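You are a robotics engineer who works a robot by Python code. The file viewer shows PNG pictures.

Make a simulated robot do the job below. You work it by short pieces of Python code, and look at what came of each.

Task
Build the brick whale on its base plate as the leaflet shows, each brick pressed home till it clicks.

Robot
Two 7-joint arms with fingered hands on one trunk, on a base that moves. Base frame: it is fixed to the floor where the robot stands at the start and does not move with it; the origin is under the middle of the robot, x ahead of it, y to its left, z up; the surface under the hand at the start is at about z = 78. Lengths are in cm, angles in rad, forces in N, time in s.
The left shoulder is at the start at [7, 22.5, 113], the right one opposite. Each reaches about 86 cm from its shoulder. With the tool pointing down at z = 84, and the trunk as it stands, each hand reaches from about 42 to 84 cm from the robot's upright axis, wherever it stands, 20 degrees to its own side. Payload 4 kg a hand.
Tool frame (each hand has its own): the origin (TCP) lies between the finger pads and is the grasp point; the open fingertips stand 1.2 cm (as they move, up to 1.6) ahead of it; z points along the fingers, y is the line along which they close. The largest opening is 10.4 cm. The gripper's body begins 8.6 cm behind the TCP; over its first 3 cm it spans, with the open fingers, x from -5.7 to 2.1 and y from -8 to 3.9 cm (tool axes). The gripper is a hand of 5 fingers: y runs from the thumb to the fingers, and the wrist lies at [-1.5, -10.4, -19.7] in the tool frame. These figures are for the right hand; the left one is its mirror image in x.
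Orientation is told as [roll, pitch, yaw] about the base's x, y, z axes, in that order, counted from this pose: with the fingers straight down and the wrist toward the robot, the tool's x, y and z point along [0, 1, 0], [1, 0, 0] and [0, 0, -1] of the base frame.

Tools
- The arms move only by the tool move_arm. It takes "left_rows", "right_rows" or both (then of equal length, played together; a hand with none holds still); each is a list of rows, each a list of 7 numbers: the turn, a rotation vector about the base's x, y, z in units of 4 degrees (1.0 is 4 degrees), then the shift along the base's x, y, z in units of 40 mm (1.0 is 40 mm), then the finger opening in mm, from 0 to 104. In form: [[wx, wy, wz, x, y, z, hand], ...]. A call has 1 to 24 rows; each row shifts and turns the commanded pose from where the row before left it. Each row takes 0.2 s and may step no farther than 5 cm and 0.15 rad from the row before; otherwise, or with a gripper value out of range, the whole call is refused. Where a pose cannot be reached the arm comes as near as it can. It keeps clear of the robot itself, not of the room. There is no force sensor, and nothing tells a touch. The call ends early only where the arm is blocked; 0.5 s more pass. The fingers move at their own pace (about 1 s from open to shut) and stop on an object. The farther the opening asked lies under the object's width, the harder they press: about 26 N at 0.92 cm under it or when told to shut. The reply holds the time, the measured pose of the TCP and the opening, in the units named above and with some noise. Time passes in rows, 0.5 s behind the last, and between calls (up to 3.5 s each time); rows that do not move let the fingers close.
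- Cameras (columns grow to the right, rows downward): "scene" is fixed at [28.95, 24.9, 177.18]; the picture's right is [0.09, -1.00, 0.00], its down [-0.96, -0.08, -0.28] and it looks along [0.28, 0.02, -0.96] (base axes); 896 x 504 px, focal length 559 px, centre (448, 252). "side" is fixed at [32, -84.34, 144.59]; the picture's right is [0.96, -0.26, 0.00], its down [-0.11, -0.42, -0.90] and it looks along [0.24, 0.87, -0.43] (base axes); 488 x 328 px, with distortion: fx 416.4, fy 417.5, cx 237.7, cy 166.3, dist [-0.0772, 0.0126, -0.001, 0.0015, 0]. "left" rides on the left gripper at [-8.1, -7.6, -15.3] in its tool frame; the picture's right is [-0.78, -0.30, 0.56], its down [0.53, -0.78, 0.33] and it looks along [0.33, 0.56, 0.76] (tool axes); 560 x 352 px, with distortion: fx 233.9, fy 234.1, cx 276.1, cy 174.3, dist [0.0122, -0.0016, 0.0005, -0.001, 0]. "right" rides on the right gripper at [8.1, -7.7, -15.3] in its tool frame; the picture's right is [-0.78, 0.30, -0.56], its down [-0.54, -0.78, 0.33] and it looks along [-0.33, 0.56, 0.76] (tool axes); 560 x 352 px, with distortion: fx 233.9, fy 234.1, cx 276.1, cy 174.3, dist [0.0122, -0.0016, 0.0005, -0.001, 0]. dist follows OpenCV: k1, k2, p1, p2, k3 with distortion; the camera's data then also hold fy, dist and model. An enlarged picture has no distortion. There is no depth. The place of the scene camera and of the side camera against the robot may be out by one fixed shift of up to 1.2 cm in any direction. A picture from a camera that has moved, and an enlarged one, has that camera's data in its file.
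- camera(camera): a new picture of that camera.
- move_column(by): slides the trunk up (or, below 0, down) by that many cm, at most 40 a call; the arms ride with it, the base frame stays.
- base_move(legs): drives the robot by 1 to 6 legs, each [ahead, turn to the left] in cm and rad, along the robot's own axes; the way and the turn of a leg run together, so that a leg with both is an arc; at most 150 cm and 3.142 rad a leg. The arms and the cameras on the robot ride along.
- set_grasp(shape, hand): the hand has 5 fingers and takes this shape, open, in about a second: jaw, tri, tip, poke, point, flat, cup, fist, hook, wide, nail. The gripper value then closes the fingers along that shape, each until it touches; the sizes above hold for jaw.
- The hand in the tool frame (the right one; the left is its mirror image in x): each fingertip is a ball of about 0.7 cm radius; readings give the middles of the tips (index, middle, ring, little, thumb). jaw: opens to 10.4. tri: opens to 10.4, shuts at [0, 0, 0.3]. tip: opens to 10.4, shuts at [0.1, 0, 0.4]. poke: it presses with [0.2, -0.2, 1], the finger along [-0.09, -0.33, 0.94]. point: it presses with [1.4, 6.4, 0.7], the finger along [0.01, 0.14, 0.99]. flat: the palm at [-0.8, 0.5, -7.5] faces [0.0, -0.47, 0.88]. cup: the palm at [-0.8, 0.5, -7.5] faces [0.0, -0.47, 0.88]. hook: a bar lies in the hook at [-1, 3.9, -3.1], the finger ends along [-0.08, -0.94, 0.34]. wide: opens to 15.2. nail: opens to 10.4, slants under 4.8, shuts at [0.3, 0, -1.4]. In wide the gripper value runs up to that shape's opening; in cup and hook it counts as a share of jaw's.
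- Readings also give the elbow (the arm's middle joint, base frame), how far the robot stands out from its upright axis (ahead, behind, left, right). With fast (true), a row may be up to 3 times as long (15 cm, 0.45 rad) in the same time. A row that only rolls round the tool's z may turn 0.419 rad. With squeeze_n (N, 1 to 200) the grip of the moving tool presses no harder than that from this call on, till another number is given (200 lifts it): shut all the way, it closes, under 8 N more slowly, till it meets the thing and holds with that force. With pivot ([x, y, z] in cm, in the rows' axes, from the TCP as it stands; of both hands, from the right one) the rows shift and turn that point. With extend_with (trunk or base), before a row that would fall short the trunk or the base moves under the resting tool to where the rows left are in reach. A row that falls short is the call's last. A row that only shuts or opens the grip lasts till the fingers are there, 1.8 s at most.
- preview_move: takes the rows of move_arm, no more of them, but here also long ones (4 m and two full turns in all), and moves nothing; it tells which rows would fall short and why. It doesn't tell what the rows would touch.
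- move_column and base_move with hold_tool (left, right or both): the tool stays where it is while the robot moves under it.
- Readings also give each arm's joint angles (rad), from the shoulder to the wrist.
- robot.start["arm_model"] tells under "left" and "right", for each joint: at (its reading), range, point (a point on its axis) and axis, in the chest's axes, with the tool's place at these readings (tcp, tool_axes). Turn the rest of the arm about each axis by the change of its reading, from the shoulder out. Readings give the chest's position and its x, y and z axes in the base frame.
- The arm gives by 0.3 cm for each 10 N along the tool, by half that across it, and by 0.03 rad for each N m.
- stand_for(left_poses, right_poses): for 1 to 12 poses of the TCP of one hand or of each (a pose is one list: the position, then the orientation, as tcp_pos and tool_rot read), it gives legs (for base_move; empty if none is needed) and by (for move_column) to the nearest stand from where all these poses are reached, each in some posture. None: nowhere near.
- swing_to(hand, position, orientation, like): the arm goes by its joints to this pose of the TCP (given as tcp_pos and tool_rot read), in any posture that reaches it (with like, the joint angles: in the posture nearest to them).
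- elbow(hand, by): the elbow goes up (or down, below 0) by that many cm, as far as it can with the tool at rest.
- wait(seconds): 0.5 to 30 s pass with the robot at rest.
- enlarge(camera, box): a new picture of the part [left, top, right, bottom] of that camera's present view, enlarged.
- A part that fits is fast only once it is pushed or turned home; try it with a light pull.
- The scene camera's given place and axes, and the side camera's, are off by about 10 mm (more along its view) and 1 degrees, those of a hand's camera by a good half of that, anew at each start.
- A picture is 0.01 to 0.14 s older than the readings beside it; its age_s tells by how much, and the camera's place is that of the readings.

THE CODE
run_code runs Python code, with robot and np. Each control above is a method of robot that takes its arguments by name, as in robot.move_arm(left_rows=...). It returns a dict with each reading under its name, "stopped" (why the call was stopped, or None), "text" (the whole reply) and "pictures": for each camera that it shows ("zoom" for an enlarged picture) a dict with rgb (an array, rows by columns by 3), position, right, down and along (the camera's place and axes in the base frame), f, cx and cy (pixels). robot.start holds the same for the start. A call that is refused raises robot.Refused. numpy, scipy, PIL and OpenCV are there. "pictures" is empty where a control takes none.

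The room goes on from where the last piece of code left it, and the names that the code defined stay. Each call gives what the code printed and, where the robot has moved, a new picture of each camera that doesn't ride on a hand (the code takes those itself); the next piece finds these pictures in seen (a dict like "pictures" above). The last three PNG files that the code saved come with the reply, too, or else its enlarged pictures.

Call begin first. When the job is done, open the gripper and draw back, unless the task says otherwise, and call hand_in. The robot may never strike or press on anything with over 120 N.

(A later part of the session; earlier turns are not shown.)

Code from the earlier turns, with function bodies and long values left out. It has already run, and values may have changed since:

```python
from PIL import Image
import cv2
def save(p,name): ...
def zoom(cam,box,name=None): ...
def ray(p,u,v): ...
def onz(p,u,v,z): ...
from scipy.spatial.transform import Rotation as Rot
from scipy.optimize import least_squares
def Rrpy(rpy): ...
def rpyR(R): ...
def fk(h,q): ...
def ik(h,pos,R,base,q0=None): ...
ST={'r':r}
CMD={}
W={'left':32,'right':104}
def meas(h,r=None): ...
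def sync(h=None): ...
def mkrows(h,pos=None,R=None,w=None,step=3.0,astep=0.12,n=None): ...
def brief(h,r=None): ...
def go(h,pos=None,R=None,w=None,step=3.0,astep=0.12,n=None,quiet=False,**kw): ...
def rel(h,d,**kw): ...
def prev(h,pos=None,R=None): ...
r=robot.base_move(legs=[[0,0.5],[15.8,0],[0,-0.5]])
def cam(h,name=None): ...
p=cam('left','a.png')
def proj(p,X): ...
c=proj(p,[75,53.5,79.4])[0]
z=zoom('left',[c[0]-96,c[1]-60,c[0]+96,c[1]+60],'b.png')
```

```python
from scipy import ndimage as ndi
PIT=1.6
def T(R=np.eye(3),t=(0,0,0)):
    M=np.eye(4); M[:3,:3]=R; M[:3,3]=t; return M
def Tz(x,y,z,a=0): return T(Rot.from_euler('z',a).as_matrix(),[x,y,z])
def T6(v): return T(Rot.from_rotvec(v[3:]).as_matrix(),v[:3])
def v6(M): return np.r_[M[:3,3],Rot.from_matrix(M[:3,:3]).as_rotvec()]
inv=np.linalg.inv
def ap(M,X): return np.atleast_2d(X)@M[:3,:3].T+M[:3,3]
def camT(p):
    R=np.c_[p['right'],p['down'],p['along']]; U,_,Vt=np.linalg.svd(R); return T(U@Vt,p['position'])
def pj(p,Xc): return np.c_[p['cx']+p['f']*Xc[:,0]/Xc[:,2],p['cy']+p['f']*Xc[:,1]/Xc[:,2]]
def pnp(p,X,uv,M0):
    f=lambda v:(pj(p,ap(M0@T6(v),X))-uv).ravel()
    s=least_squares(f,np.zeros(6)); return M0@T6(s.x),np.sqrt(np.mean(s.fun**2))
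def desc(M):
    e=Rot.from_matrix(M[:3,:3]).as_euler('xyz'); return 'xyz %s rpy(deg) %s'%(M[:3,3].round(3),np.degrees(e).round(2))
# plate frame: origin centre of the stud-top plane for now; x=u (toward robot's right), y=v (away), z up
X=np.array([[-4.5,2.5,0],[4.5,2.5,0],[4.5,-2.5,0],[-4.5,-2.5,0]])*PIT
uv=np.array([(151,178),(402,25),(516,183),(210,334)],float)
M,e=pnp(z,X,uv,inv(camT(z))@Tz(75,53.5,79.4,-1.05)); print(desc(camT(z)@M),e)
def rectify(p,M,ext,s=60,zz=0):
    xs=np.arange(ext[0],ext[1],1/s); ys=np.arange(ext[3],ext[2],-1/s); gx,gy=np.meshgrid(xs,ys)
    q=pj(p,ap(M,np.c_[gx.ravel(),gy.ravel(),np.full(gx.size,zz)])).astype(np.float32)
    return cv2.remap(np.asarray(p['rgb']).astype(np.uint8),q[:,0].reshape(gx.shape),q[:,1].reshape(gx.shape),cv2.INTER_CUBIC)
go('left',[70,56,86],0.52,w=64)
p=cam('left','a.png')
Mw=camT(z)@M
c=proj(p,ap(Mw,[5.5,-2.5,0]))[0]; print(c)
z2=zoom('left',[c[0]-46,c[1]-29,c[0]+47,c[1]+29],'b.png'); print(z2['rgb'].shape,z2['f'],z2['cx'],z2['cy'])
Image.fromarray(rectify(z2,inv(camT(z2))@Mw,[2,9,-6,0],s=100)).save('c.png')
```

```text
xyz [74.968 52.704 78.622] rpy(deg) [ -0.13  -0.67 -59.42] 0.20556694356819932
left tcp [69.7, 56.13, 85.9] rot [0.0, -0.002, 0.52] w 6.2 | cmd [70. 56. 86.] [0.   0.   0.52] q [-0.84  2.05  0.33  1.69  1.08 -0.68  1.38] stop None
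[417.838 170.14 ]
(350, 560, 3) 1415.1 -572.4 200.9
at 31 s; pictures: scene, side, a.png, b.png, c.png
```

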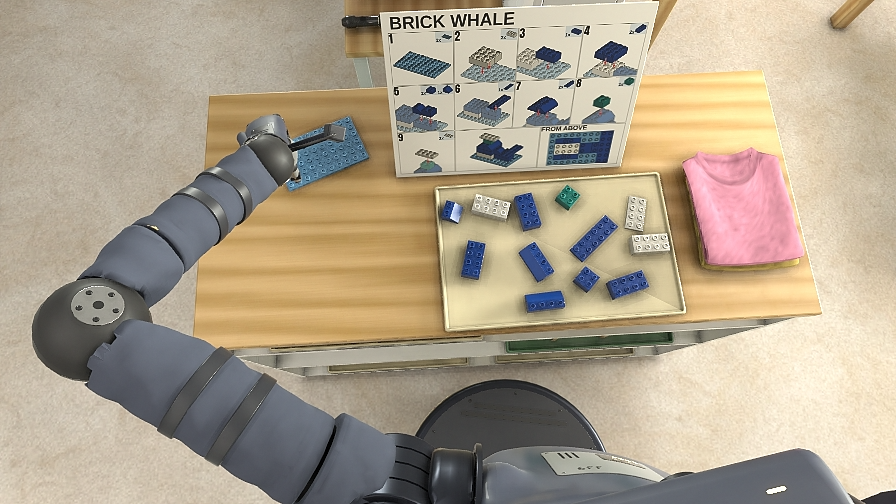

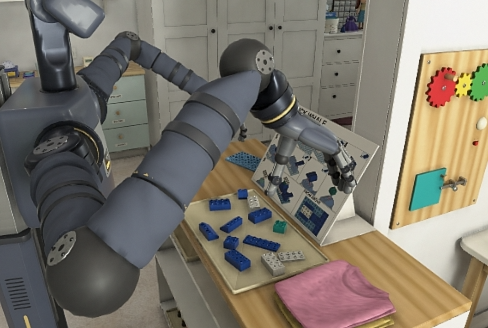

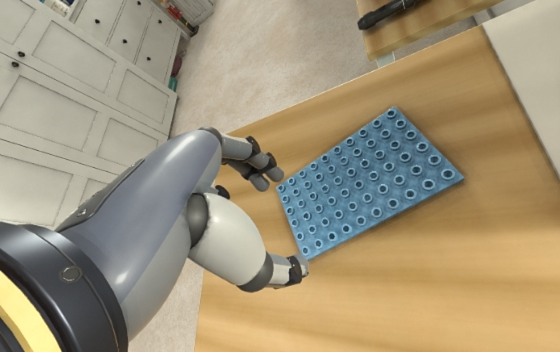

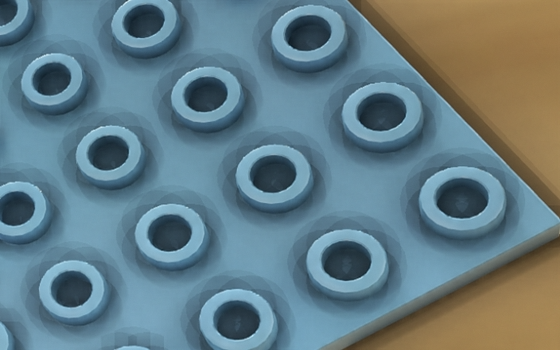

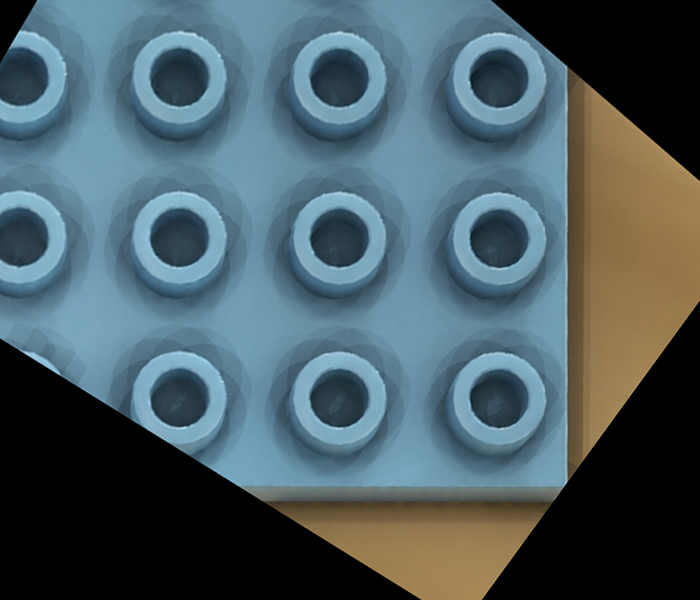

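```python
LIB=r'''
RO,RI,HS,HB,HP=0.47,0.29,0.45,1.92,0.96
def mkpart(nx,ny,h,slope=False,lip=0.5):
    # origin: centre of the bottom face. slope: studs only on the +y row, falls toward -y
    st=[((i-(nx-1)/2)*PIT,(j-(ny-1)/2)*PIT) for i in range(nx) for j in range(ny) if not(slope and j==0)]
    return dict(nx=nx,ny=ny,h=h,st=np.array(st),slope=slope,a=nx*PIT/2-0.01,b=ny*PIT/2-0.01,lip=lip)
def planes(P):
    a,b,h=P['a'],P['b'],P['h']
    L=[(1,0,0,a),(-1,0,0,a),(0,1,0,b),(0,-1,0,b),(0,0,1,h),(0,0,-1,0)]
    if P['slope']:
        n=np.array([0,-(h-P['lip']),b]); n/=np.linalg.norm(n); L.append((*n,n[2]*h))
    return np.array(L,float)
def edges(P):
    a,b,h=P['a'],P['b'],P['h']
    prof=[(-b,0),(b,0),(b,h),(0,h),(-b,P['lip'])] if P['slope'] else [(-b,0),(b,0),(b,h),(-b,h)]
    E=[]
    for i,(y,z) in enumerate(prof):
        y2,z2=prof[(i+1)%len(prof)]
        E.append(((-a,y,z),(a,y,z)))
        for x in(-a,a): E.append(((x,y,z),(x,y2,z2)))
    return np.array(E,float)
def samples(P,nr=20,box=True,rings=True):
    X=[];D=[];K=[]  # point, direction (rings: outward normal in the plane; lines: tangent), kind
    if rings:
      th=np.arange(nr)*2*np.pi/nr
      for sx,sy in P['st']:
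        for k,rad in((1,RI),(2,RO)):
            for t in th: X.append((sx+rad*np.cos(t),sy+rad*np.sin(t),P['h']+HS)); D.append((-np.sin(t),np.cos(t),0)); K.append(k)
    if box:
      for p,q in edges(P):
        L=np.linalg.norm(q-p); n=max(2,int(L/0.15))
        for s in (np.arange(n)+.5)/n:
            if min(s,1-s)*L>0.1: X.append(p+(q-p)*s); D.append((q-p)/L); K.append(0)
    return np.array(X),np.array(D),np.array(K)
def hidden(P,c,X,eps=0.03):
    # are the points X (part frame) hidden from c by part P (body and studs)?
    d=c-X; L=np.linalg.norm(d,axis=1); d=d/L[:,None]
    t0=np.full(len(X),eps); t1=L.copy()
    for pl in planes(P):
        num=(pl[3]-0.005)-X@pl[:3]; den=d@pl[:3]
        with np.errstate(divide='ignore',invalid='ignore'): t=num/den
        t1=np.where(den>0,np.minimum(t1,t),t1); t0=np.where(den<0,np.maximum(t0,t),t0)
    H=t0<t1
    for zz in np.linspace(P['h']+0.02,P['h']+HS-0.03,4):
        t=(zz-X[:,2])/d[:,2]; q=X[:,:2]+d[:,:2]*t[:,None]
        dd=np.linalg.norm(q[:,None]-P['st'][None],axis=2).min(1); H|=(t>0)&(dd<RO+0.05)
    return H
def grads(p,s):
    key=('g',s)
    if key not in p:
        im=np.log(np.asarray(p['rgb']).astype(np.float32)+25)
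        p[key]=cv2.GaussianBlur(im,(0,0),s)
    return p[key]
def samp(im,q):
    sh=q.shape[:-1]; q=q.reshape(-1,2).astype(np.float32); n=len(q); m=(-n)%1000
    q=np.r_[q,np.zeros((m,2),np.float32)].reshape(-1,1000,2)
    o=cv2.remap(im,q[...,0],q[...,1],cv2.INTER_LINEAR,borderMode=cv2.BORDER_REPLICATE)
    return o.reshape(-1,im.shape[2] if im.ndim==3 else 1)[:n].reshape(*sh,-1)
def build(items,c,occ=(),box=True,nr=20):
    # items: [(part, pose in the object's frame)], c camera in the object's frame; occ: further hiding parts
    Xs=[];Ds=[];Ks=[]
    for P,M in items:
        X,D,K=samples(P,nr,box); X=ap(M,X); D=D@M[:3,:3].T; v=np.ones(len(X),bool)
        for Q,N in list(items)+list(occ):
            Ni=inv(N); v&=~hidden(Q,ap(Ni,c)[0],ap(Ni,X))
        Xs.append(X[v]);Ds.append(D[v]);Ks.append(K[v])
    return np.concatenate(Xs),np.concatenate(Ds),np.concatenate(Ks)
def normals(p,M,X,D):
    q=pj(p,ap(M,X)); t=pj(p,ap(M,X+0.01*D))-q; t/=np.linalg.norm(t,axis=1)[:,None]+1e-12
    return q,np.c_[-t[:,1],t[:,0]]   # for rings seen from above: outward
def inside(p,q,m=3):
    h,w=p['rgb'].shape[:2]; ok=(q[...,0]>m)&(q[...,0]<w-1-m)&(q[...,1]>m)&(q[...,1]<h-1-m)
    if 'mask' in p:
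        ok&=p['mask'][np.clip(q[...,1].astype(int),0,h-1),np.clip(q[...,0].astype(int),0,w-1)]
    return ok
def resp(im,q,n,K):
    g=samp(im,q+0.5*n)-samp(im,q-0.5*n); m=g.mean(-1); a=np.sqrt((g**2).mean(-1))
    K=K.reshape(K.shape+(1,)*(m.ndim-1))
    return np.where(K==1,m,np.where(K==2,-m,a))
def coarse(p,M,X,D,K,rng=0.7,arng=0.0,st=0.07):
    sc=p['f']/np.linalg.norm(ap(M,X.mean(0))); im=grads(p,round(max(0.8,sc*0.045),1))
    idx=np.random.RandomState(0).permutation(len(X))[:700]; X,D,K=X[idx],D[idx],K[idx]
    g=np.arange(-rng,rng+1e-6,st); dx,dy=[a.ravel() for a in np.meshgrid(g,g)]; best=(-9,None); cen=X.mean(0)
    for a in (np.arange(-arng,arng+1e-6,0.03) if arng else [0]):
        A=Tz(*cen)@Tz(0,0,0,a)@Tz(*-cen); Xa=ap(A,X); q,n=normals(p,M,Xa,D@A[:3,:3].T)
        Y=Xa[:,None]+np.c_[dx,dy,0*dx][None]; Q=pj(p,ap(M,Y.reshape(-1,3))).reshape(len(X),-1,2)
        r=np.tanh(resp(im,Q,n[:,None],K)/0.05)*inside(p,Q); s=r.mean(0); i=s.argmax()
        if s[i]>best[0]: best=(s[i],Tz(dx[i],dy[i],0)@A)
    return M@best[1],best[0]
def refine(ps,M,X,D,K,dof=(0,1,2,3,4,5),sched=(0.14,0.1,0.07,0.05,0.04),wline=0.5,prior=None):
    ps=ps if isinstance(ps,list) else [ps]; dof=list(dof); cen=X.mean(0); C=Tz(*cen); Ci=Tz(*-cen)
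    for rad in sched:
        obs=[]
        for p in ps:
            sc=p['f']/np.linalg.norm(ap(M,cen)); k=max(2.0,rad*sc); im=grads(p,0.8)
            q,n=normals(p,M,X,D); ok=inside(p,q,k+1); off=np.arange(-k,k+.01,0.25)
            if ok.sum()<5: continue
            R=resp(im,q[ok][:,None]+n[ok][:,None]*off[None,:,None],n[ok][:,None],K[ok])
            R=ndi.gaussian_filter1d(R,2,axis=1,mode='nearest')
            i=R.argmax(1); rr=R.max(1); good=(i>0)&(i<len(off)-1)&(rr>0.008)
            ii=np.clip(i,1,len(off)-2); ar=np.arange(len(i)); a,b,c=R[ar,ii-1],R[ar,ii],R[ar,ii+1]
            o=off[ii]+0.25*0.5*(a-c)/np.minimum(a-2*b+c,-1e-9)
            w=np.minimum(1,rr/0.04)*np.where(K[ok]==0,wline,1)
            obs.append((p,X[ok][good],n[ok][good],(q[ok]+n[ok]*o[:,None])[good],w[good],K[ok][good],ok.sum()))
        def mk(v):
            u=np.zeros(6); u[dof]=v; return M@C@T6(u)@Ci
        def f(v,raw=False):
            N=mk(v); return np.concatenate([((pj(p,ap(N,x))-t)*n).sum(1)*(1 if raw else w) for p,x,n,t,w,_,_ in obs])
        s=least_squares(f,np.zeros(len(dof)),loss='cauchy',f_scale=0.6 if rad<0.08 else 1.2,x_scale=[[1,1,1,.2,.2,.2][d] for d in dof])
        res=f(s.x,True); M=mk(s.x)
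    kk=np.concatenate([o[5] for o in obs]); tot=sum(o[6] for o in obs)
    return M,dict(n=len(res),inl=round(float((abs(res)<1).sum()/tot),2),mad=round(float(np.median(abs(res))),2),bias=[round(float(np.median(res[kk==j])),2) if (kk==j).any() else None for j in(1,2)])
def overlay(p,sets,name=None,up=2):
    im=cv2.resize(np.asarray(p['rgb']).astype(np.uint8),None,fx=up,fy=up,interpolation=cv2.INTER_CUBIC)
    for M,X,col in sets:
        for u,v in pj(p,ap(M,X)):
            if abs(u)<5000 and abs(v)<5000: cv2.circle(im,(int(((u+.5)*up-.5)*16),int(((v+.5)*up-.5)*16)),14,col,-1,cv2.LINE_AA,4)
    if name: Image.fromarray(im).save(name)
    return im
'''
exec(LIB)
PL=mkpart(10,6,0.96)
Mw_top=Mw.copy(); PW=Mw_top@Tz(0,0,-PL['h']-HS)
M0=inv(camT(z2))@PW
X,D,K=build([(PL,np.eye(4))],inv(M0)[:3,3],box=False)
ok=inside(z2,pj(z2,ap(M0,X)))
M1,s=coarse(z2,M0,X[ok],D[ok],K[ok],0.5); print(s)
M2,info=refine(z2,M1,X,D,K); print(info,desc(camT(z2)@M2))
Xb,Db,Kb=build([(PL,np.eye(4))],inv(M0)[:3,3])
overlay(z2,[(M2,Xb,(255,0,0))],'a.png');
```

```text
0.8322539
{'n': 509, 'inl': 0.99, 'mad': 0.23, 'bias': [-0.18, 0.3]} xyz [74.876 52.893 77.279] rpy(deg) [ -0.1   -0.09 -59.41]
at 31 s; pictures: a.png
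```

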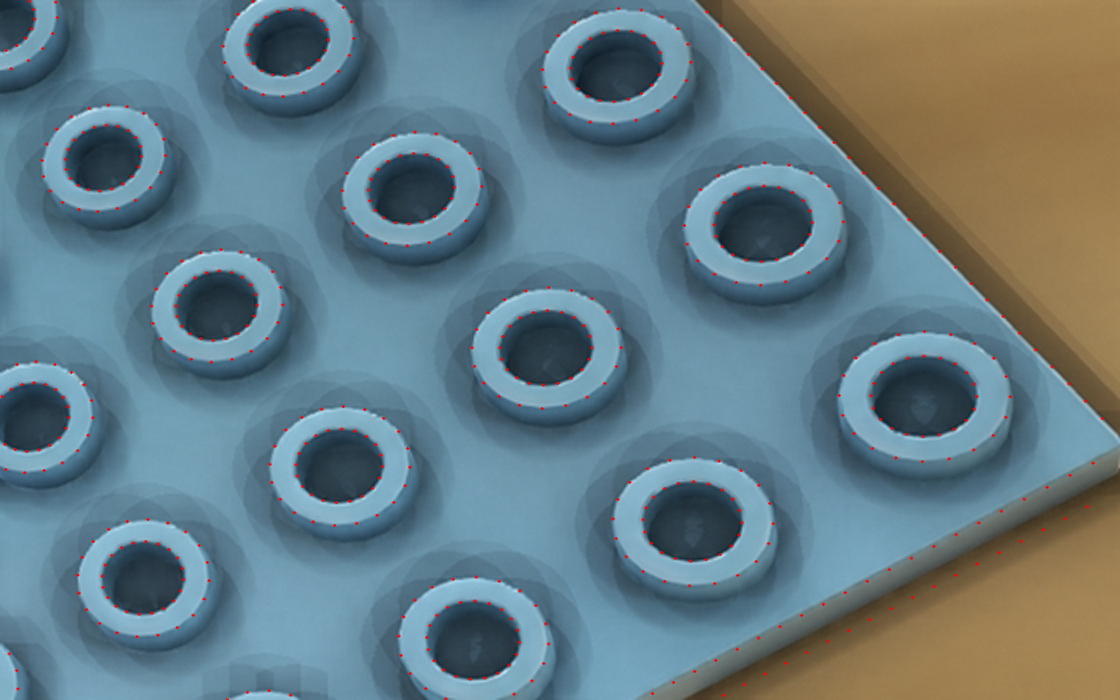

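```python
PW=camT(z2)@M2
def zbox(h,Mc,X,margin=0.6,minw=94):
    # box in the plain picture that holds the points X (object frame), Mc: object in the camera frame
    f,cx,cy=(233.9,276.1,174.3); Wd,Ht=560,352
    Xc=ap(Mc,X); q=np.c_[cx+f*Xc[:,0]/Xc[:,2],cy+f*Xc[:,1]/Xc[:,2]]; m=margin*f/Xc[:,2].mean()
    lo=q.min(0)-m; hi=q.max(0)+m; c=(lo+hi)/2; w=max(hi[0]-lo[0],(hi[1]-lo[1])*1.6,minw); w=min(8*np.ceil(w/8),560); hh=w/1.6
    l=np.clip(round(c[0]-w/2),0,Wd-w); t=np.clip(round(c[1]-hh/2),0,Ht-hh)
    return [l,t,l+w,t+hh]
def corners(P): return edges(P).reshape(-1,3).tolist()+[[x,y,P['h']+HS] for x,y in P['st']]
CAL=[]
def calshot(h='left',name=None):
    p=cam(h); M0=inv(camT(p))@PW
    z=zoom(h,zbox(h,M0,corners(PL),0.3)); M0=inv(camT(z))@PW
    X,D,K=build([(PL,np.eye(4))],inv(M0)[:3,3],box=False,nr=12)
    M1,s=coarse(z,M0,X,D,K,0.7,0.0); M2,info=refine(z,M1,X,D,K,sched=(0.18,0.14,0.1,0.07,0.05))
    r=robot.wait(seconds=0.5); ST['r']=r
    CAL.append(dict(h=h,M=M2,cam=camT(z),cmd=T(CMD[h][1],CMD[h][0]),tcp=T(*meas(h)[::-1]),q=r[h+'_joint angles'],chest=r['chest position'],ca=r['chest axes'],z=z,info=info))
    print(round(float(s),2),info,desc(camT(z)@M2),'| cam in tcp',(inv(CAL[-1]['tcp'])@camT(z))[:3,3],'in cmd',(inv(CAL[-1]['cmd'])@camT(z))[:3,3])
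    if name: overlay(z,[(M2,X,(255,0,0))],name)
calshot()
for pos,rpy in [([71,60,88],[0,0,0.52]),([69,57,92],[0,0,0.1]),([72,56,88],[0,0,-0.4]),([76,57,88],[0,0,-0.8]),([78,56,88],[0,0,-1.05])]:
    go('left',pos,Rrpy(rpy)); robot.wait(seconds=0.5); calshot(name='a.png')
```

```text
0.97 {'n': 1425, 'inl': 0.98, 'mad': 0.12, 'bias': [0.04, 0.12]} xyz [74.909 52.907 77.258] rpy(deg) [  0.05  -0.06 -59.42] | cam in tcp [ -8.17   -7.597 -15.285] in cmd [ -7.896  -7.805 -15.18 ]
left tcp [70.87, 60.14, 87.82] rot [-0.002, -0.001, 0.519] w 6.2 | cmd [71. 60. 88.] [0.   0.   0.52] q [-0.81  2.04  0.31  1.56  1.26 -0.64  1.15] stop None
0.94 {'n': 1423, 'inl': 0.99, 'mad': 0.11, 'bias': [0.03, 0.13]} xyz [74.888 52.852 77.175] rpy(deg) [  0.02  -0.16 -59.42] | cam in tcp [ -8.097  -7.685 -15.278] in cmd [ -7.933  -7.78  -15.07 ]
left tcp [68.97, 56.98, 91.99] rot [-0.001, 0.0, 0.098] w 6.2 | cmd [69. 57. 92.] [0.  0.  0.1] q [-0.58  1.89  0.3   1.64  1.55 -0.64  0.44] stop None
0.98 {'n': 1418, 'inl': 0.98, 'mad': 0.1, 'bias': [0.06, 0.04]} xyz [74.801 52.702 77.259] rpy(deg) [ -0.01  -0.09 -59.54] | cam in tcp [ -8.166  -7.639 -15.419] in cmd [ -8.129  -7.73  -15.4  ]
left tcp [71.99, 56.05, 88.08] rot [0.0, 0.002, -0.398] w 6.2 | cmd [72. 56. 88.] [ 0.   0.  -0.4] q [-1.03  1.96  0.63  1.33  2.27 -0.64 -0.64] stop None
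0.94 {'n': 1400, 'inl': 0.97, 'mad': 0.11, 'bias': [0.09, 0.04]} xyz [74.802 52.644 77.144] rpy(deg) [ -0.07  -0.01 -59.48] | cam in tcp [ -8.224  -7.526 -15.204] in cmd [ -8.19   -7.481 -15.33 ]
left tcp [74.65, 56.63, 88.25] rot [-0.002, 0.006, -0.68] w 6.2 | cmd [76. 57. 88.] [ 0.   0.  -0.8] q [-1.17  2.17  0.55  0.98  2.85 -0.86 -1.27] stop None
0.97 {'n': 1418, 'inl': 0.98, 'mad': 0.11, 'bias': [0.07, 0.08]} xyz [74.602 52.844 77.228] rpy(deg) [ -0.17   0.08 -59.44] | cam in tcp [ -8.034  -7.676 -15.204] in cmd [-10.049  -7.265 -15.53 ]
left tcp [74.81, 56.56, 88.26] rot [0.009, 0.004, -0.697] w 6.2 | cmd [78. 56. 88.] [ 0.    0.   -1.05] q [-1.16  2.16  0.55  0.99  2.84 -0.86 -1.28] stop None
0.96 {'n': 1423, 'inl': 0.98, 'mad': 0.11, 'bias': [0.08, 0.06]} xyz [74.735 52.724 77.164] rpy(deg) [ -0.07  -0.03 -59.42] | cam in tcp [ -8.144  -7.617 -15.23 ] in cmd [-12.869  -6.345 -15.41 ]
at 42 s; pictures: scene, side, a.png
```

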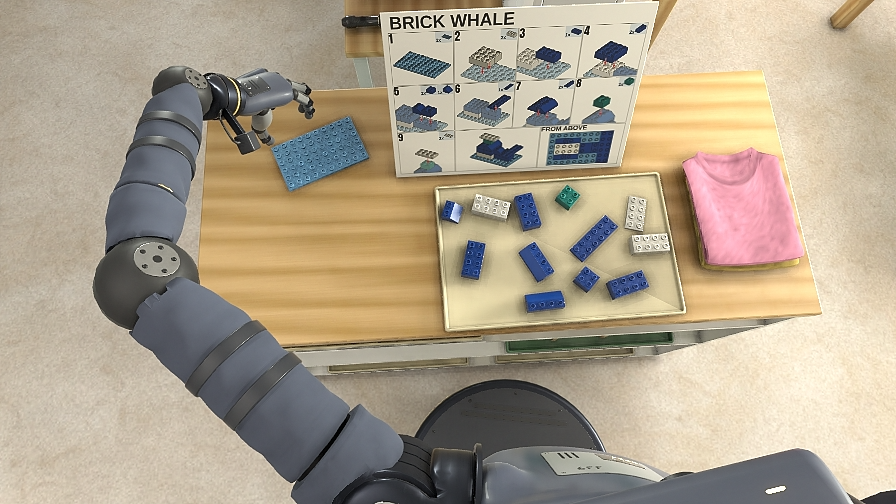

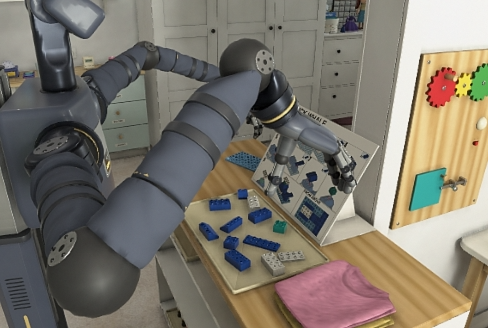

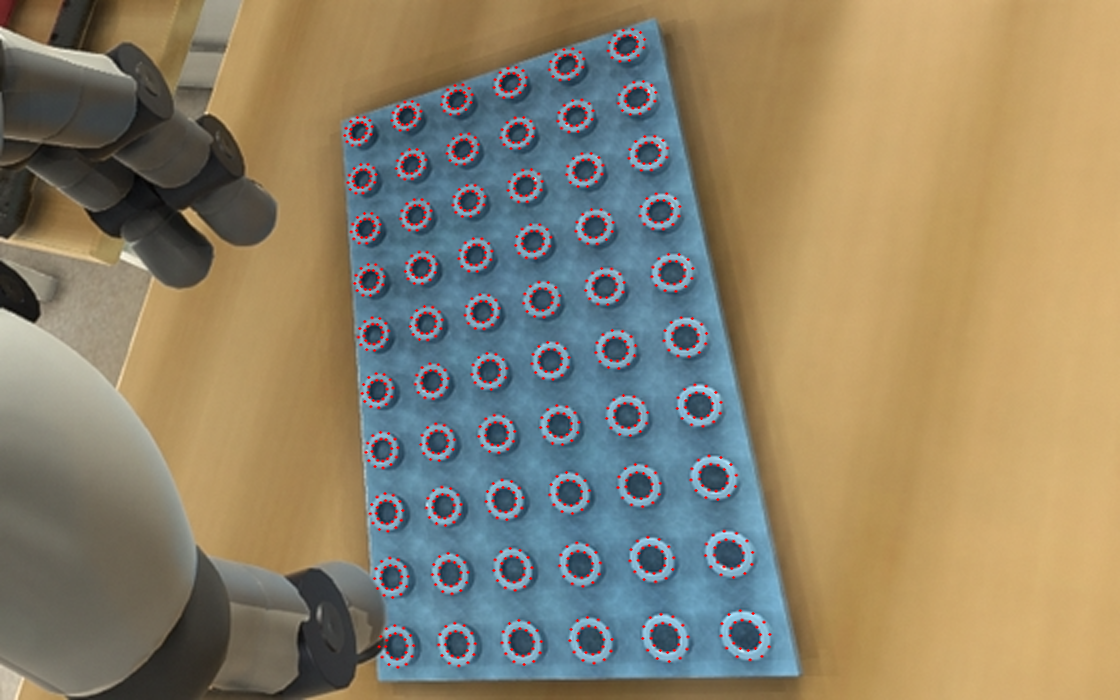

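```python
sync('left')
r=go('left',[72,56,94],0.0); print(r['text'][:300])
r=robot.elbow(hand='left',by=-15); ST['r']=r; print(r['text']); brief('left')
```

```text
left tcp [71.68, 55.99, 94.26] rot [-0.007, -0.002, -0.002] w 6.2 | cmd [72. 56. 94.] [0. 0. 0.] q [-0.58  2.26 -0.02  1.53  2.37 -0.35 -0.11] stop None
clock: 43.2
left_tcp_pos: [71.68, 55.99, 94.26]
left_tool_rot: [-0.007, -0.002, -0.002]
left_width: 6.2
left_shape: tri
left_fingertips: [[-0.84, 3.96, 0.43], [0.96, 3.92, 0.33], [2.45, -0.69, -5.53], [3.77, -0.81, -6.29], [-0.03, -3.97, 0.22]]
left_joint angles: [-0.579, 2.264, -0.019, 1.534, 2.374
clock: 45.2
left_tcp_pos: [71.7, 55.89, 94.05]
left_tool_rot: [-0.003, 0.0, -0.004]
left_width: 6.2
left_shape: tri
left_fingertips: [[-0.84, 3.96, 0.43], [0.96, 3.92, 0.33], [2.45, -0.69, -5.53], [3.77, -0.81, -6.29], [-0.03, -3.97, 0.22]]
left_joint angles: [-1.126, 1.813, 1.049, 1.534, 1.538, -0.852, 0.241]
left_elbow: [30.36, 61.38, 116.11]
right_tcp_pos: [58.54, -30.91, 112.78]
right_tool_rot: [0.0, -0.001, -0.008]
right_width: 10.39
right_shape: jaw
right_fingertips: [[0.66, 5.85, 0.32], [-1.15, 5.93, 0.36], [-2.84, 5.94, -0.04], [-4.32, 5.75, -1.93], [0.0, -5.96, 0.17]]
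right_joint angles: [1.85, 1.405, -1.201, 2.005, -1.621, 1.604, -2.553]
right_elbow: [27.19, -47.75, 115.67]
trunk travel left (down, up): [-62.5, 31.5]
robot x, y, heading: [13.69, 7.19, -0.006]
stands out: [64.4, 27.0, 60.2, 61.7]
chest position: [13.86, 7.4, 112.83]
chest axes: [[1.0, -0.0096, -0.0003], [0.0096, 1.0, 0.0], [0.0003, 0.0, 1.0]]
left tcp [71.7, 55.89, 94.05] rot [-0.003, 0.0, -0.004] w 6.2 | cmd [72. 56. 94.] [0. 0. 0.] q [-1.13  1.81  1.05  1.53  1.54 -0.85  0.24] stop None
at 45 s; pictures: scene, side
```

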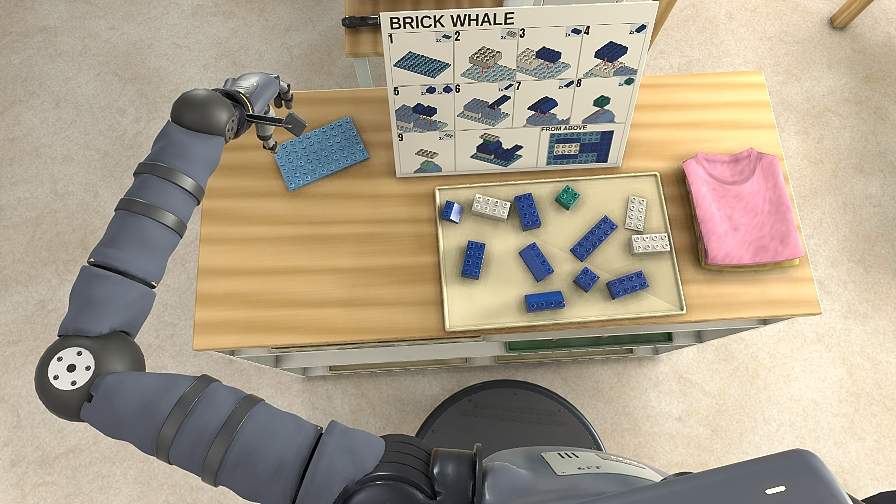

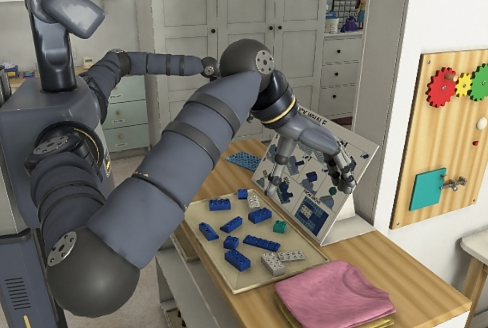

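```python
go('left',[62,58,102],0.0)
BASE=(13.83,7.3,-0.009,112.9)
q,e=ik('left',[62,56,101],Rrpy([0,0,0]),BASE,[0.8,0.85,-0.5,1.7,0.9,-1.6,0.4]); print(q,e,fk('left',q)[2][3]+[13.8,7.3,112.9])
r=robot.swing_to(hand='left',position=[62,56,101],orientation=[0,0,0],like=[float(a) for a in q]); ST['r']=r; print(r['text']); CMD['left']=(np.array([62,56,101.]),Rrpy([0,0,0]))
prev('left',[74,55,84],-1.05)
```

```text
left tcp [61.93, 57.91, 102.19] rot [-0.005, 0.0, -0.002] w 6.2 | cmd [ 62.  58. 102.] [0. 0. 0.] q [-0.74  1.52  1.04  1.77  1.49 -1.24  0.18] stop None
[ 0.416  1.034  0.312  1.839  1.069 -1.743  0.083] 4.181130373459579e-05 [29.132 58.453 98.742]
clock: 49.3
left_tcp_pos: [62.14, 56.04, 100.92]
left_tool_rot: [0.003, 0.003, 0.0]
left_width: 6.2
left_shape: tri
left_fingertips: [[-0.84, 3.96, 0.43], [0.96, 3.92, 0.33], [2.45, -0.69, -5.53], [3.77, -0.81, -6.29], [-0.03, -3.97, 0.22]]
left_joint angles: [0.25, 1.255, 0.269, 1.84, 1.244, -1.515, 0.18]
left_elbow: [25.41, 61.08, 104.38]
right_tcp_pos: [58.54, -30.91, 112.77]
right_tool_rot: [0.0, -0.001, -0.01]
right_width: 10.39
right_shape: jaw
right_fingertips: [[0.66, 5.85, 0.32], [-1.15, 5.93, 0.36], [-2.84, 5.94, -0.04], [-4.32, 5.75, -1.93], [0.0, -5.96, 0.17]]
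right_joint angles: [1.852, 1.408, -1.21, 2.011, -1.621, 1.597, -2.552]
right_elbow: [27.0, -47.63, 115.57]
trunk travel left (down, up): [-62.5, 31.5]
robot x, y, heading: [13.69, 7.19, -0.008]
stands out: [54.8, 27.0, 60.7, 61.7]
chest position: [13.82, 7.27, 113.14]
chest axes: [[1.0, -0.0097, -0.0002], [0.0097, 1.0, -0.0001], [0.0002, 0.0001, 1.0]]
every row is in reach
left fingertips at the last pose, as now bent (base frame): [[75.2, 51.3, 83.6], [76.7, 52.1, 83.6], [75.8, 56.9, 89.5], [76.8, 57.6, 90.2], [72.0, 58.5, 83.7]]
at 49 s; pictures: scene, side
```

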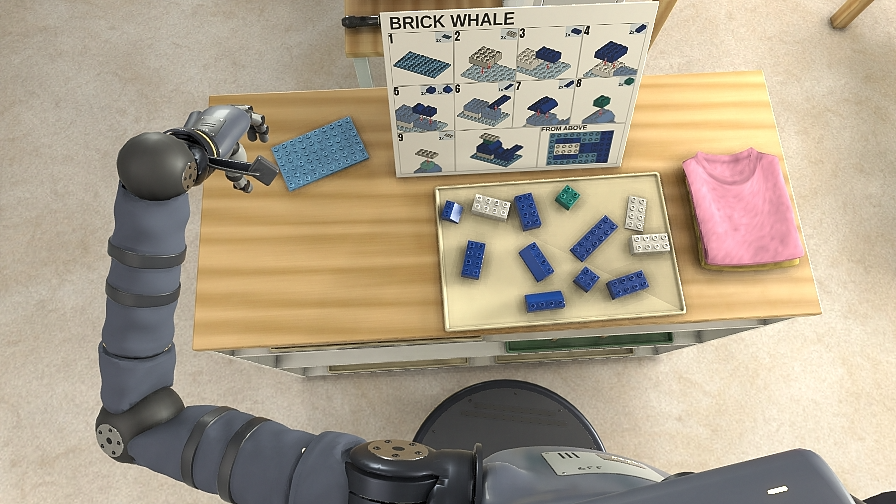

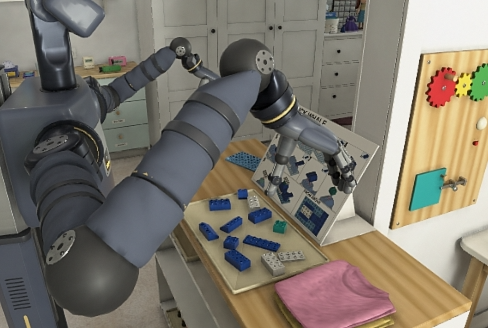

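```python
_go=go
def go(h,pos=None,R=None,w=None,free=True,**kw):
    r=_go(h,pos,R,w,**kw)
    p,Rm=meas(h); e=np.linalg.norm(p-CMD[h][0]); a=Rot.from_matrix(Rm@CMD[h][1].T).magnitude()
    if free and (e>0.9 or a>0.035):
        print('OFF TARGET',round(e,2),round(a,3),r['text'][-400:]); sync(h); raise RuntimeError('short')
    return r
for pos,rpy in [([75,57,88],[0,0,-1.05]),([72,56,90],[0.35,0,-0.3]),([70,56,90],[0,-0.4,0.0]),([68,59,90],[-0.3,0,0.3]),([70,56,92],[0,0.3,0.3]),([72,60,87],[0,0,0.52])]:
    go('left',pos,Rrpy(rpy)); robot.wait(seconds=0.5); calshot(name='a.png')
def solvecal(C,key):
    def f(v):
        Xc=T6(v[:6]); P=PW@T6(v[6:]); o=[]
        for c in C:
            E=inv(P)@c[key]@(Xc if key=='cam' else NOM@Xc)@c['M']; u=v6(E); o+=list(u[:3])+list(u[3:]*20)
        return np.array(o)
    s=least_squares(f,np.zeros(12)); return s
NOMR=np.array([[-0.78,-0.30,0.56],[0.53,-0.78,0.33],[0.33,0.56,0.76]]).T
Rs=[ (inv(c['tcp'])@c['cam'])[:3,:3] for c in CAL]; NOM=T(Rot.from_matrix(Rs).mean().as_matrix(),[-8.1,-7.6,-15.3]); print(NOM)
for key in ['cam','tcp']:
    s=solvecal(CAL,key); print(key,s.x[:3],np.degrees(s.x[3:6]),desc(PW@T6(s.x[6:])),s.fun.reshape(-1,6).std(0))
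```

```text
left tcp [75.05, 56.89, 87.88] rot [-0.002, 0.004, -1.05] w 6.2 | cmd [75. 57. 88.] [ 0.    0.   -1.05] q [ 1.14  0.78 -0.4   0.57  1.32 -1.65 -1.43] stop None
0.96 {'n': 1422, 'inl': 0.98, 'mad': 0.13, 'bias': [0.12, 0.04]} xyz [74.588 52.767 77.233] rpy(deg) [ -0.13   0.06 -59.47] | cam in tcp [ -8.071  -7.642 -15.146] in cmd [ -8.15   -7.477 -15.14 ]
left tcp [71.95, 55.94, 90.05] rot [0.349, 0.004, -0.297] w 6.2 | cmd [72. 56. 90.] [ 0.35  0.   -0.3 ] q [ 0.52  1.05 -0.23  1.65  0.89 -1.23 -0.22] stop None
0.94 {'n': 1433, 'inl': 1.0, 'mad': 0.14, 'bias': [0.13, 0.0]} xyz [74.778 52.87  77.146] rpy(deg) [ -0.04  -0.05 -59.41] | cam in tcp [ -8.313  -7.672 -15.307] in cmd [ -8.106  -7.691 -15.318]
left tcp [70.05, 56.14, 90.14] rot [0.0, -0.4, -0.002] w 6.2 | cmd [70. 56. 90.] [ 0.  -0.4  0. ] q [-0.02  1.    0.26  1.79  0.97 -0.84  0.08] stop None
0.94 {'n': 1404, 'inl': 0.97, 'mad': 0.16, 'bias': [0.15, -0.03]} xyz [74.986 52.606 77.287] rpy(deg) [  0.07   0.   -59.52] | cam in tcp [ -8.312  -7.765 -15.265] in cmd [ -8.17   -7.629 -15.288]
left tcp [68.02, 58.97, 90.11] rot [-0.3, 0.005, 0.298] w 6.2 | cmd [68. 59. 90.] [-0.3  0.   0.3] q [ 0.22  1.1   0.14  1.57  1.18 -1.22  0.34] stop None
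0.97 {'n': 1419, 'inl': 0.98, 'mad': 0.1, 'bias': [0.04, 0.05]} xyz [74.887 52.715 77.301] rpy(deg) [  0.08  -0.12 -59.47] | cam in tcp [ -8.003  -7.814 -15.222] in cmd [ -8.135  -7.789 -15.289]
left tcp [70.04, 56.16, 92.15] rot [0.004, 0.297, 0.302] w 6.2 | cmd [70. 56. 92.] [0.  0.3 0.3] q [ 0.86  0.98 -0.39  1.38  0.92 -1.68  0.34] stop None
0.98 {'n': 1425, 'inl': 0.99, 'mad': 0.1, 'bias': [0.02, 0.14]} xyz [74.735 52.74  77.232] rpy(deg) [ -0.03  -0.15 -59.35] | cam in tcp [ -8.193  -7.726 -15.263] in cmd [ -8.04   -7.755 -15.344]
left tcp [71.82, 59.98, 86.85] rot [-0.004, 0.0, 0.519] w 6.2 | cmd [72. 60. 87.] [0.   0.   0.52] q [ 0.55  1.04 -0.3   1.52  0.72 -1.31  0.64] stop None
0.98 {'n': 1422, 'inl': 0.98, 'mad': 0.11, 'bias': [0.02, 0.13]} xyz [74.928 52.862 77.209] rpy(deg) [  0.04  -0.1  -59.5 ] | cam in tcp [ -8.184  -7.658 -15.328] in cmd [ -8.109  -7.835 -15.23 ]
[[ -0.776   0.534   0.334  -8.1  ]
 [ -0.296  -0.777   0.555  -7.6  ]
 [  0.557   0.332   0.762 -15.3  ]
 [  0.      0.      0.      1.   ]]
cam [-0.269  0.01  -0.324] [-0.103 -0.187  0.032] xyz [74.71  52.963 77.619] rpy(deg) [  0.08   0.08 -59.36] [0.066 0.034 0.035 0.015 0.013 0.013]
tcp [-0.367 -0.026 -0.498] [-0.355 -0.193 -0.15 ] xyz [74.658 53.081 77.831] rpy(deg) [ -0.04   0.15 -59.08] [0.028 0.057 0.057 0.024 0.025 0.022]
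at 65 s; pictures: scene, side, a.png
```

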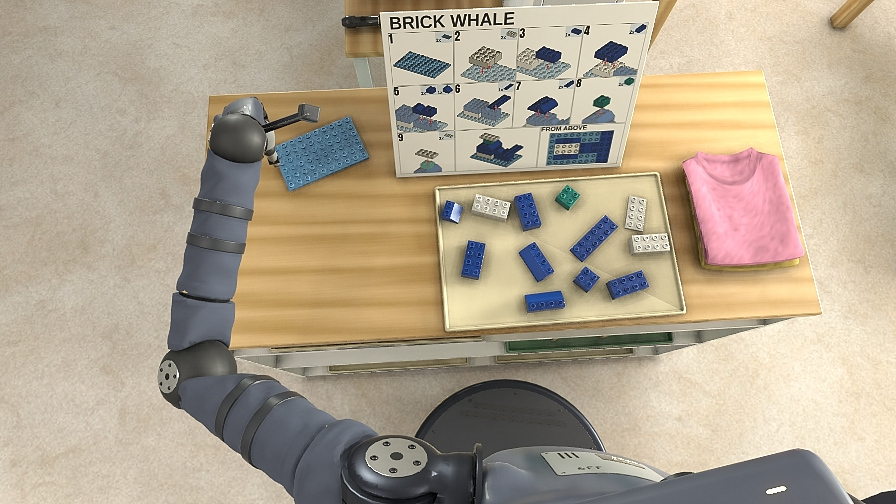

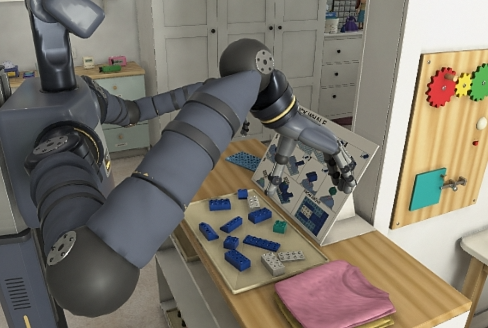

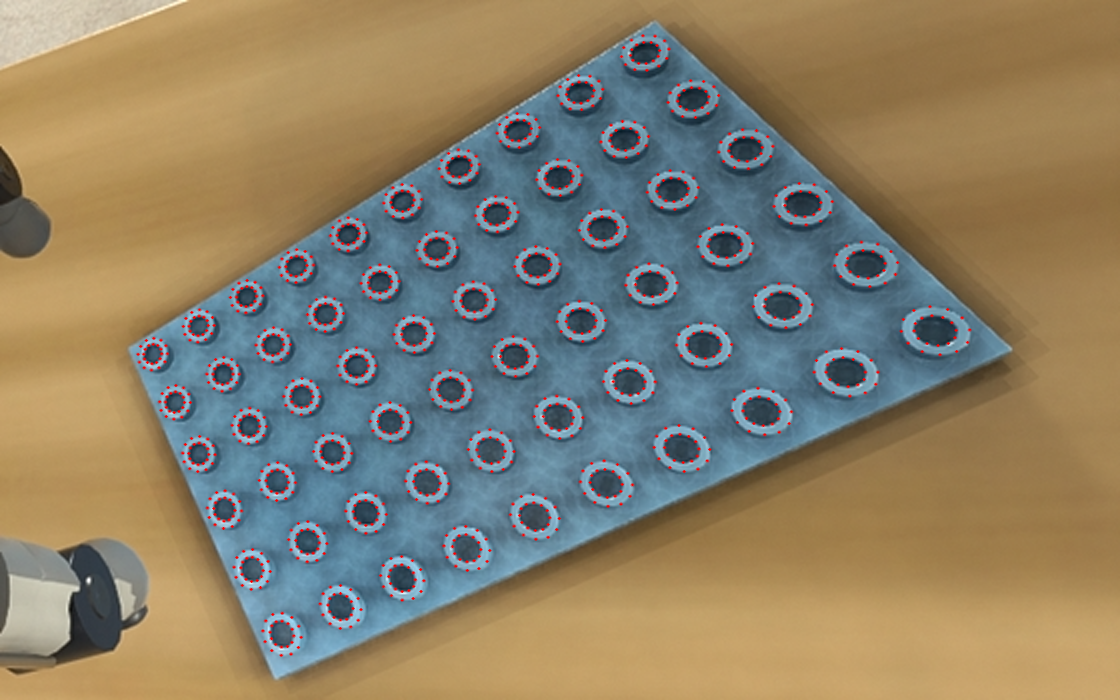

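```python
C2=[c for i,c in enumerate(CAL) if i not in(4,5)]
s=solvecal(C2,'cmd'); print('cmd',s.x[:3],np.degrees(s.x[3:6]),desc(PW@T6(s.x[6:])),s.fun.reshape(-1,6).std(0))
s=solvecal(CAL,'cam'); XC={'left':T6(s.x[:6])}; PWc=PW@T6(s.x[6:])
CT={'left':NOM@XC['left']}
r=go('left',w=32); r=robot.wait(seconds=0.5); ST['r']=r
z=zoom('left',[232,150,344,290])
tips=np.array(r['left_fingertips'])[[0,1,4]]; print(tips)
def sph(Mc,c,rad=0.7):
    cc=ap(Mc,c)[0]; d=cc/np.linalg.norm(cc); a=np.cross(d,[0,1,0]); a/=np.linalg.norm(a); b=np.cross(d,a); t=np.linspace(0,6.283,40)
    return cc+rad*(np.outer(np.cos(t),a)+np.outer(np.sin(t),b))
z1=zoom('left',[230,170,326,230]); z3=zoom('left',[240,200,336,260])
ims=[overlay(zz,[(np.eye(4),np.concatenate([sph(inv(CT['left']),c) for c in tips]),(255,0,0)),(np.eye(4),np.concatenate([sph(inv(NOM),c) for c in tips]),(0,255,0))]) for zz in(z1,z3)]
Image.fromarray(ims[0]).save('a.png');Image.fromarray(ims[1]).save('b.png')
# plate side: rectify the vertical face at y=-b from the tilted views
c=CAL[0]; z=c['z']; M=c['M']@T(np.array([[1,0,0],[0,0,-1],[0,1,0]]),[0,-PL['b'],0])
im1=rectify(z,M,[-8,0,-0.5,1.5],s=120)
c=CAL[3]; z=c['z']; M=c['M']@T(np.array([[0,0,-1],[-1,0,0],[0,1,0]]),[-PL['a'],0,0]); im2=rectify(z,M,[-4,4,-0.5,1.5],s=120)
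c=CAL[8]; z=c['z']; M=c['M']@T(np.array([[1,0,0],[0,0,-1],[0,1,0]]),[0,-PL['b'],0]); im3=rectify(z,M,[-4,4,-0.5,1.5],s=120)
im=np.concatenate([im1,im2,im3])
for k in range(3):
    for zz in(0,0.96): im[k*240+int((1.5-zz)*120),::6]=(255,0,0)
Image.fromarray(im).save('c.png')
```

```text
cmd [-0.45   0.122 -0.354] [-0.177 -0.061 -0.244] xyz [74.764 53.093 77.742] rpy(deg) [ -0.03  -0.15 -59.08] [0.082 0.082 0.097 0.045 0.044 0.039]
left tcp [71.85, 59.91, 86.89] rot [-0.002, 0.002, 0.518] w 3.28 | cmd [72. 60. 87.] [0.   0.   0.52] q [ 0.55  1.04 -0.3   1.52  0.72 -1.31  0.64] stop None
[[-0.8   2.25  0.35]
 [ 0.84  2.39  0.33]
 [ 0.01 -2.37  0.31]]
at 66 s; pictures: scene, side, a.png, b.png, c.png
```

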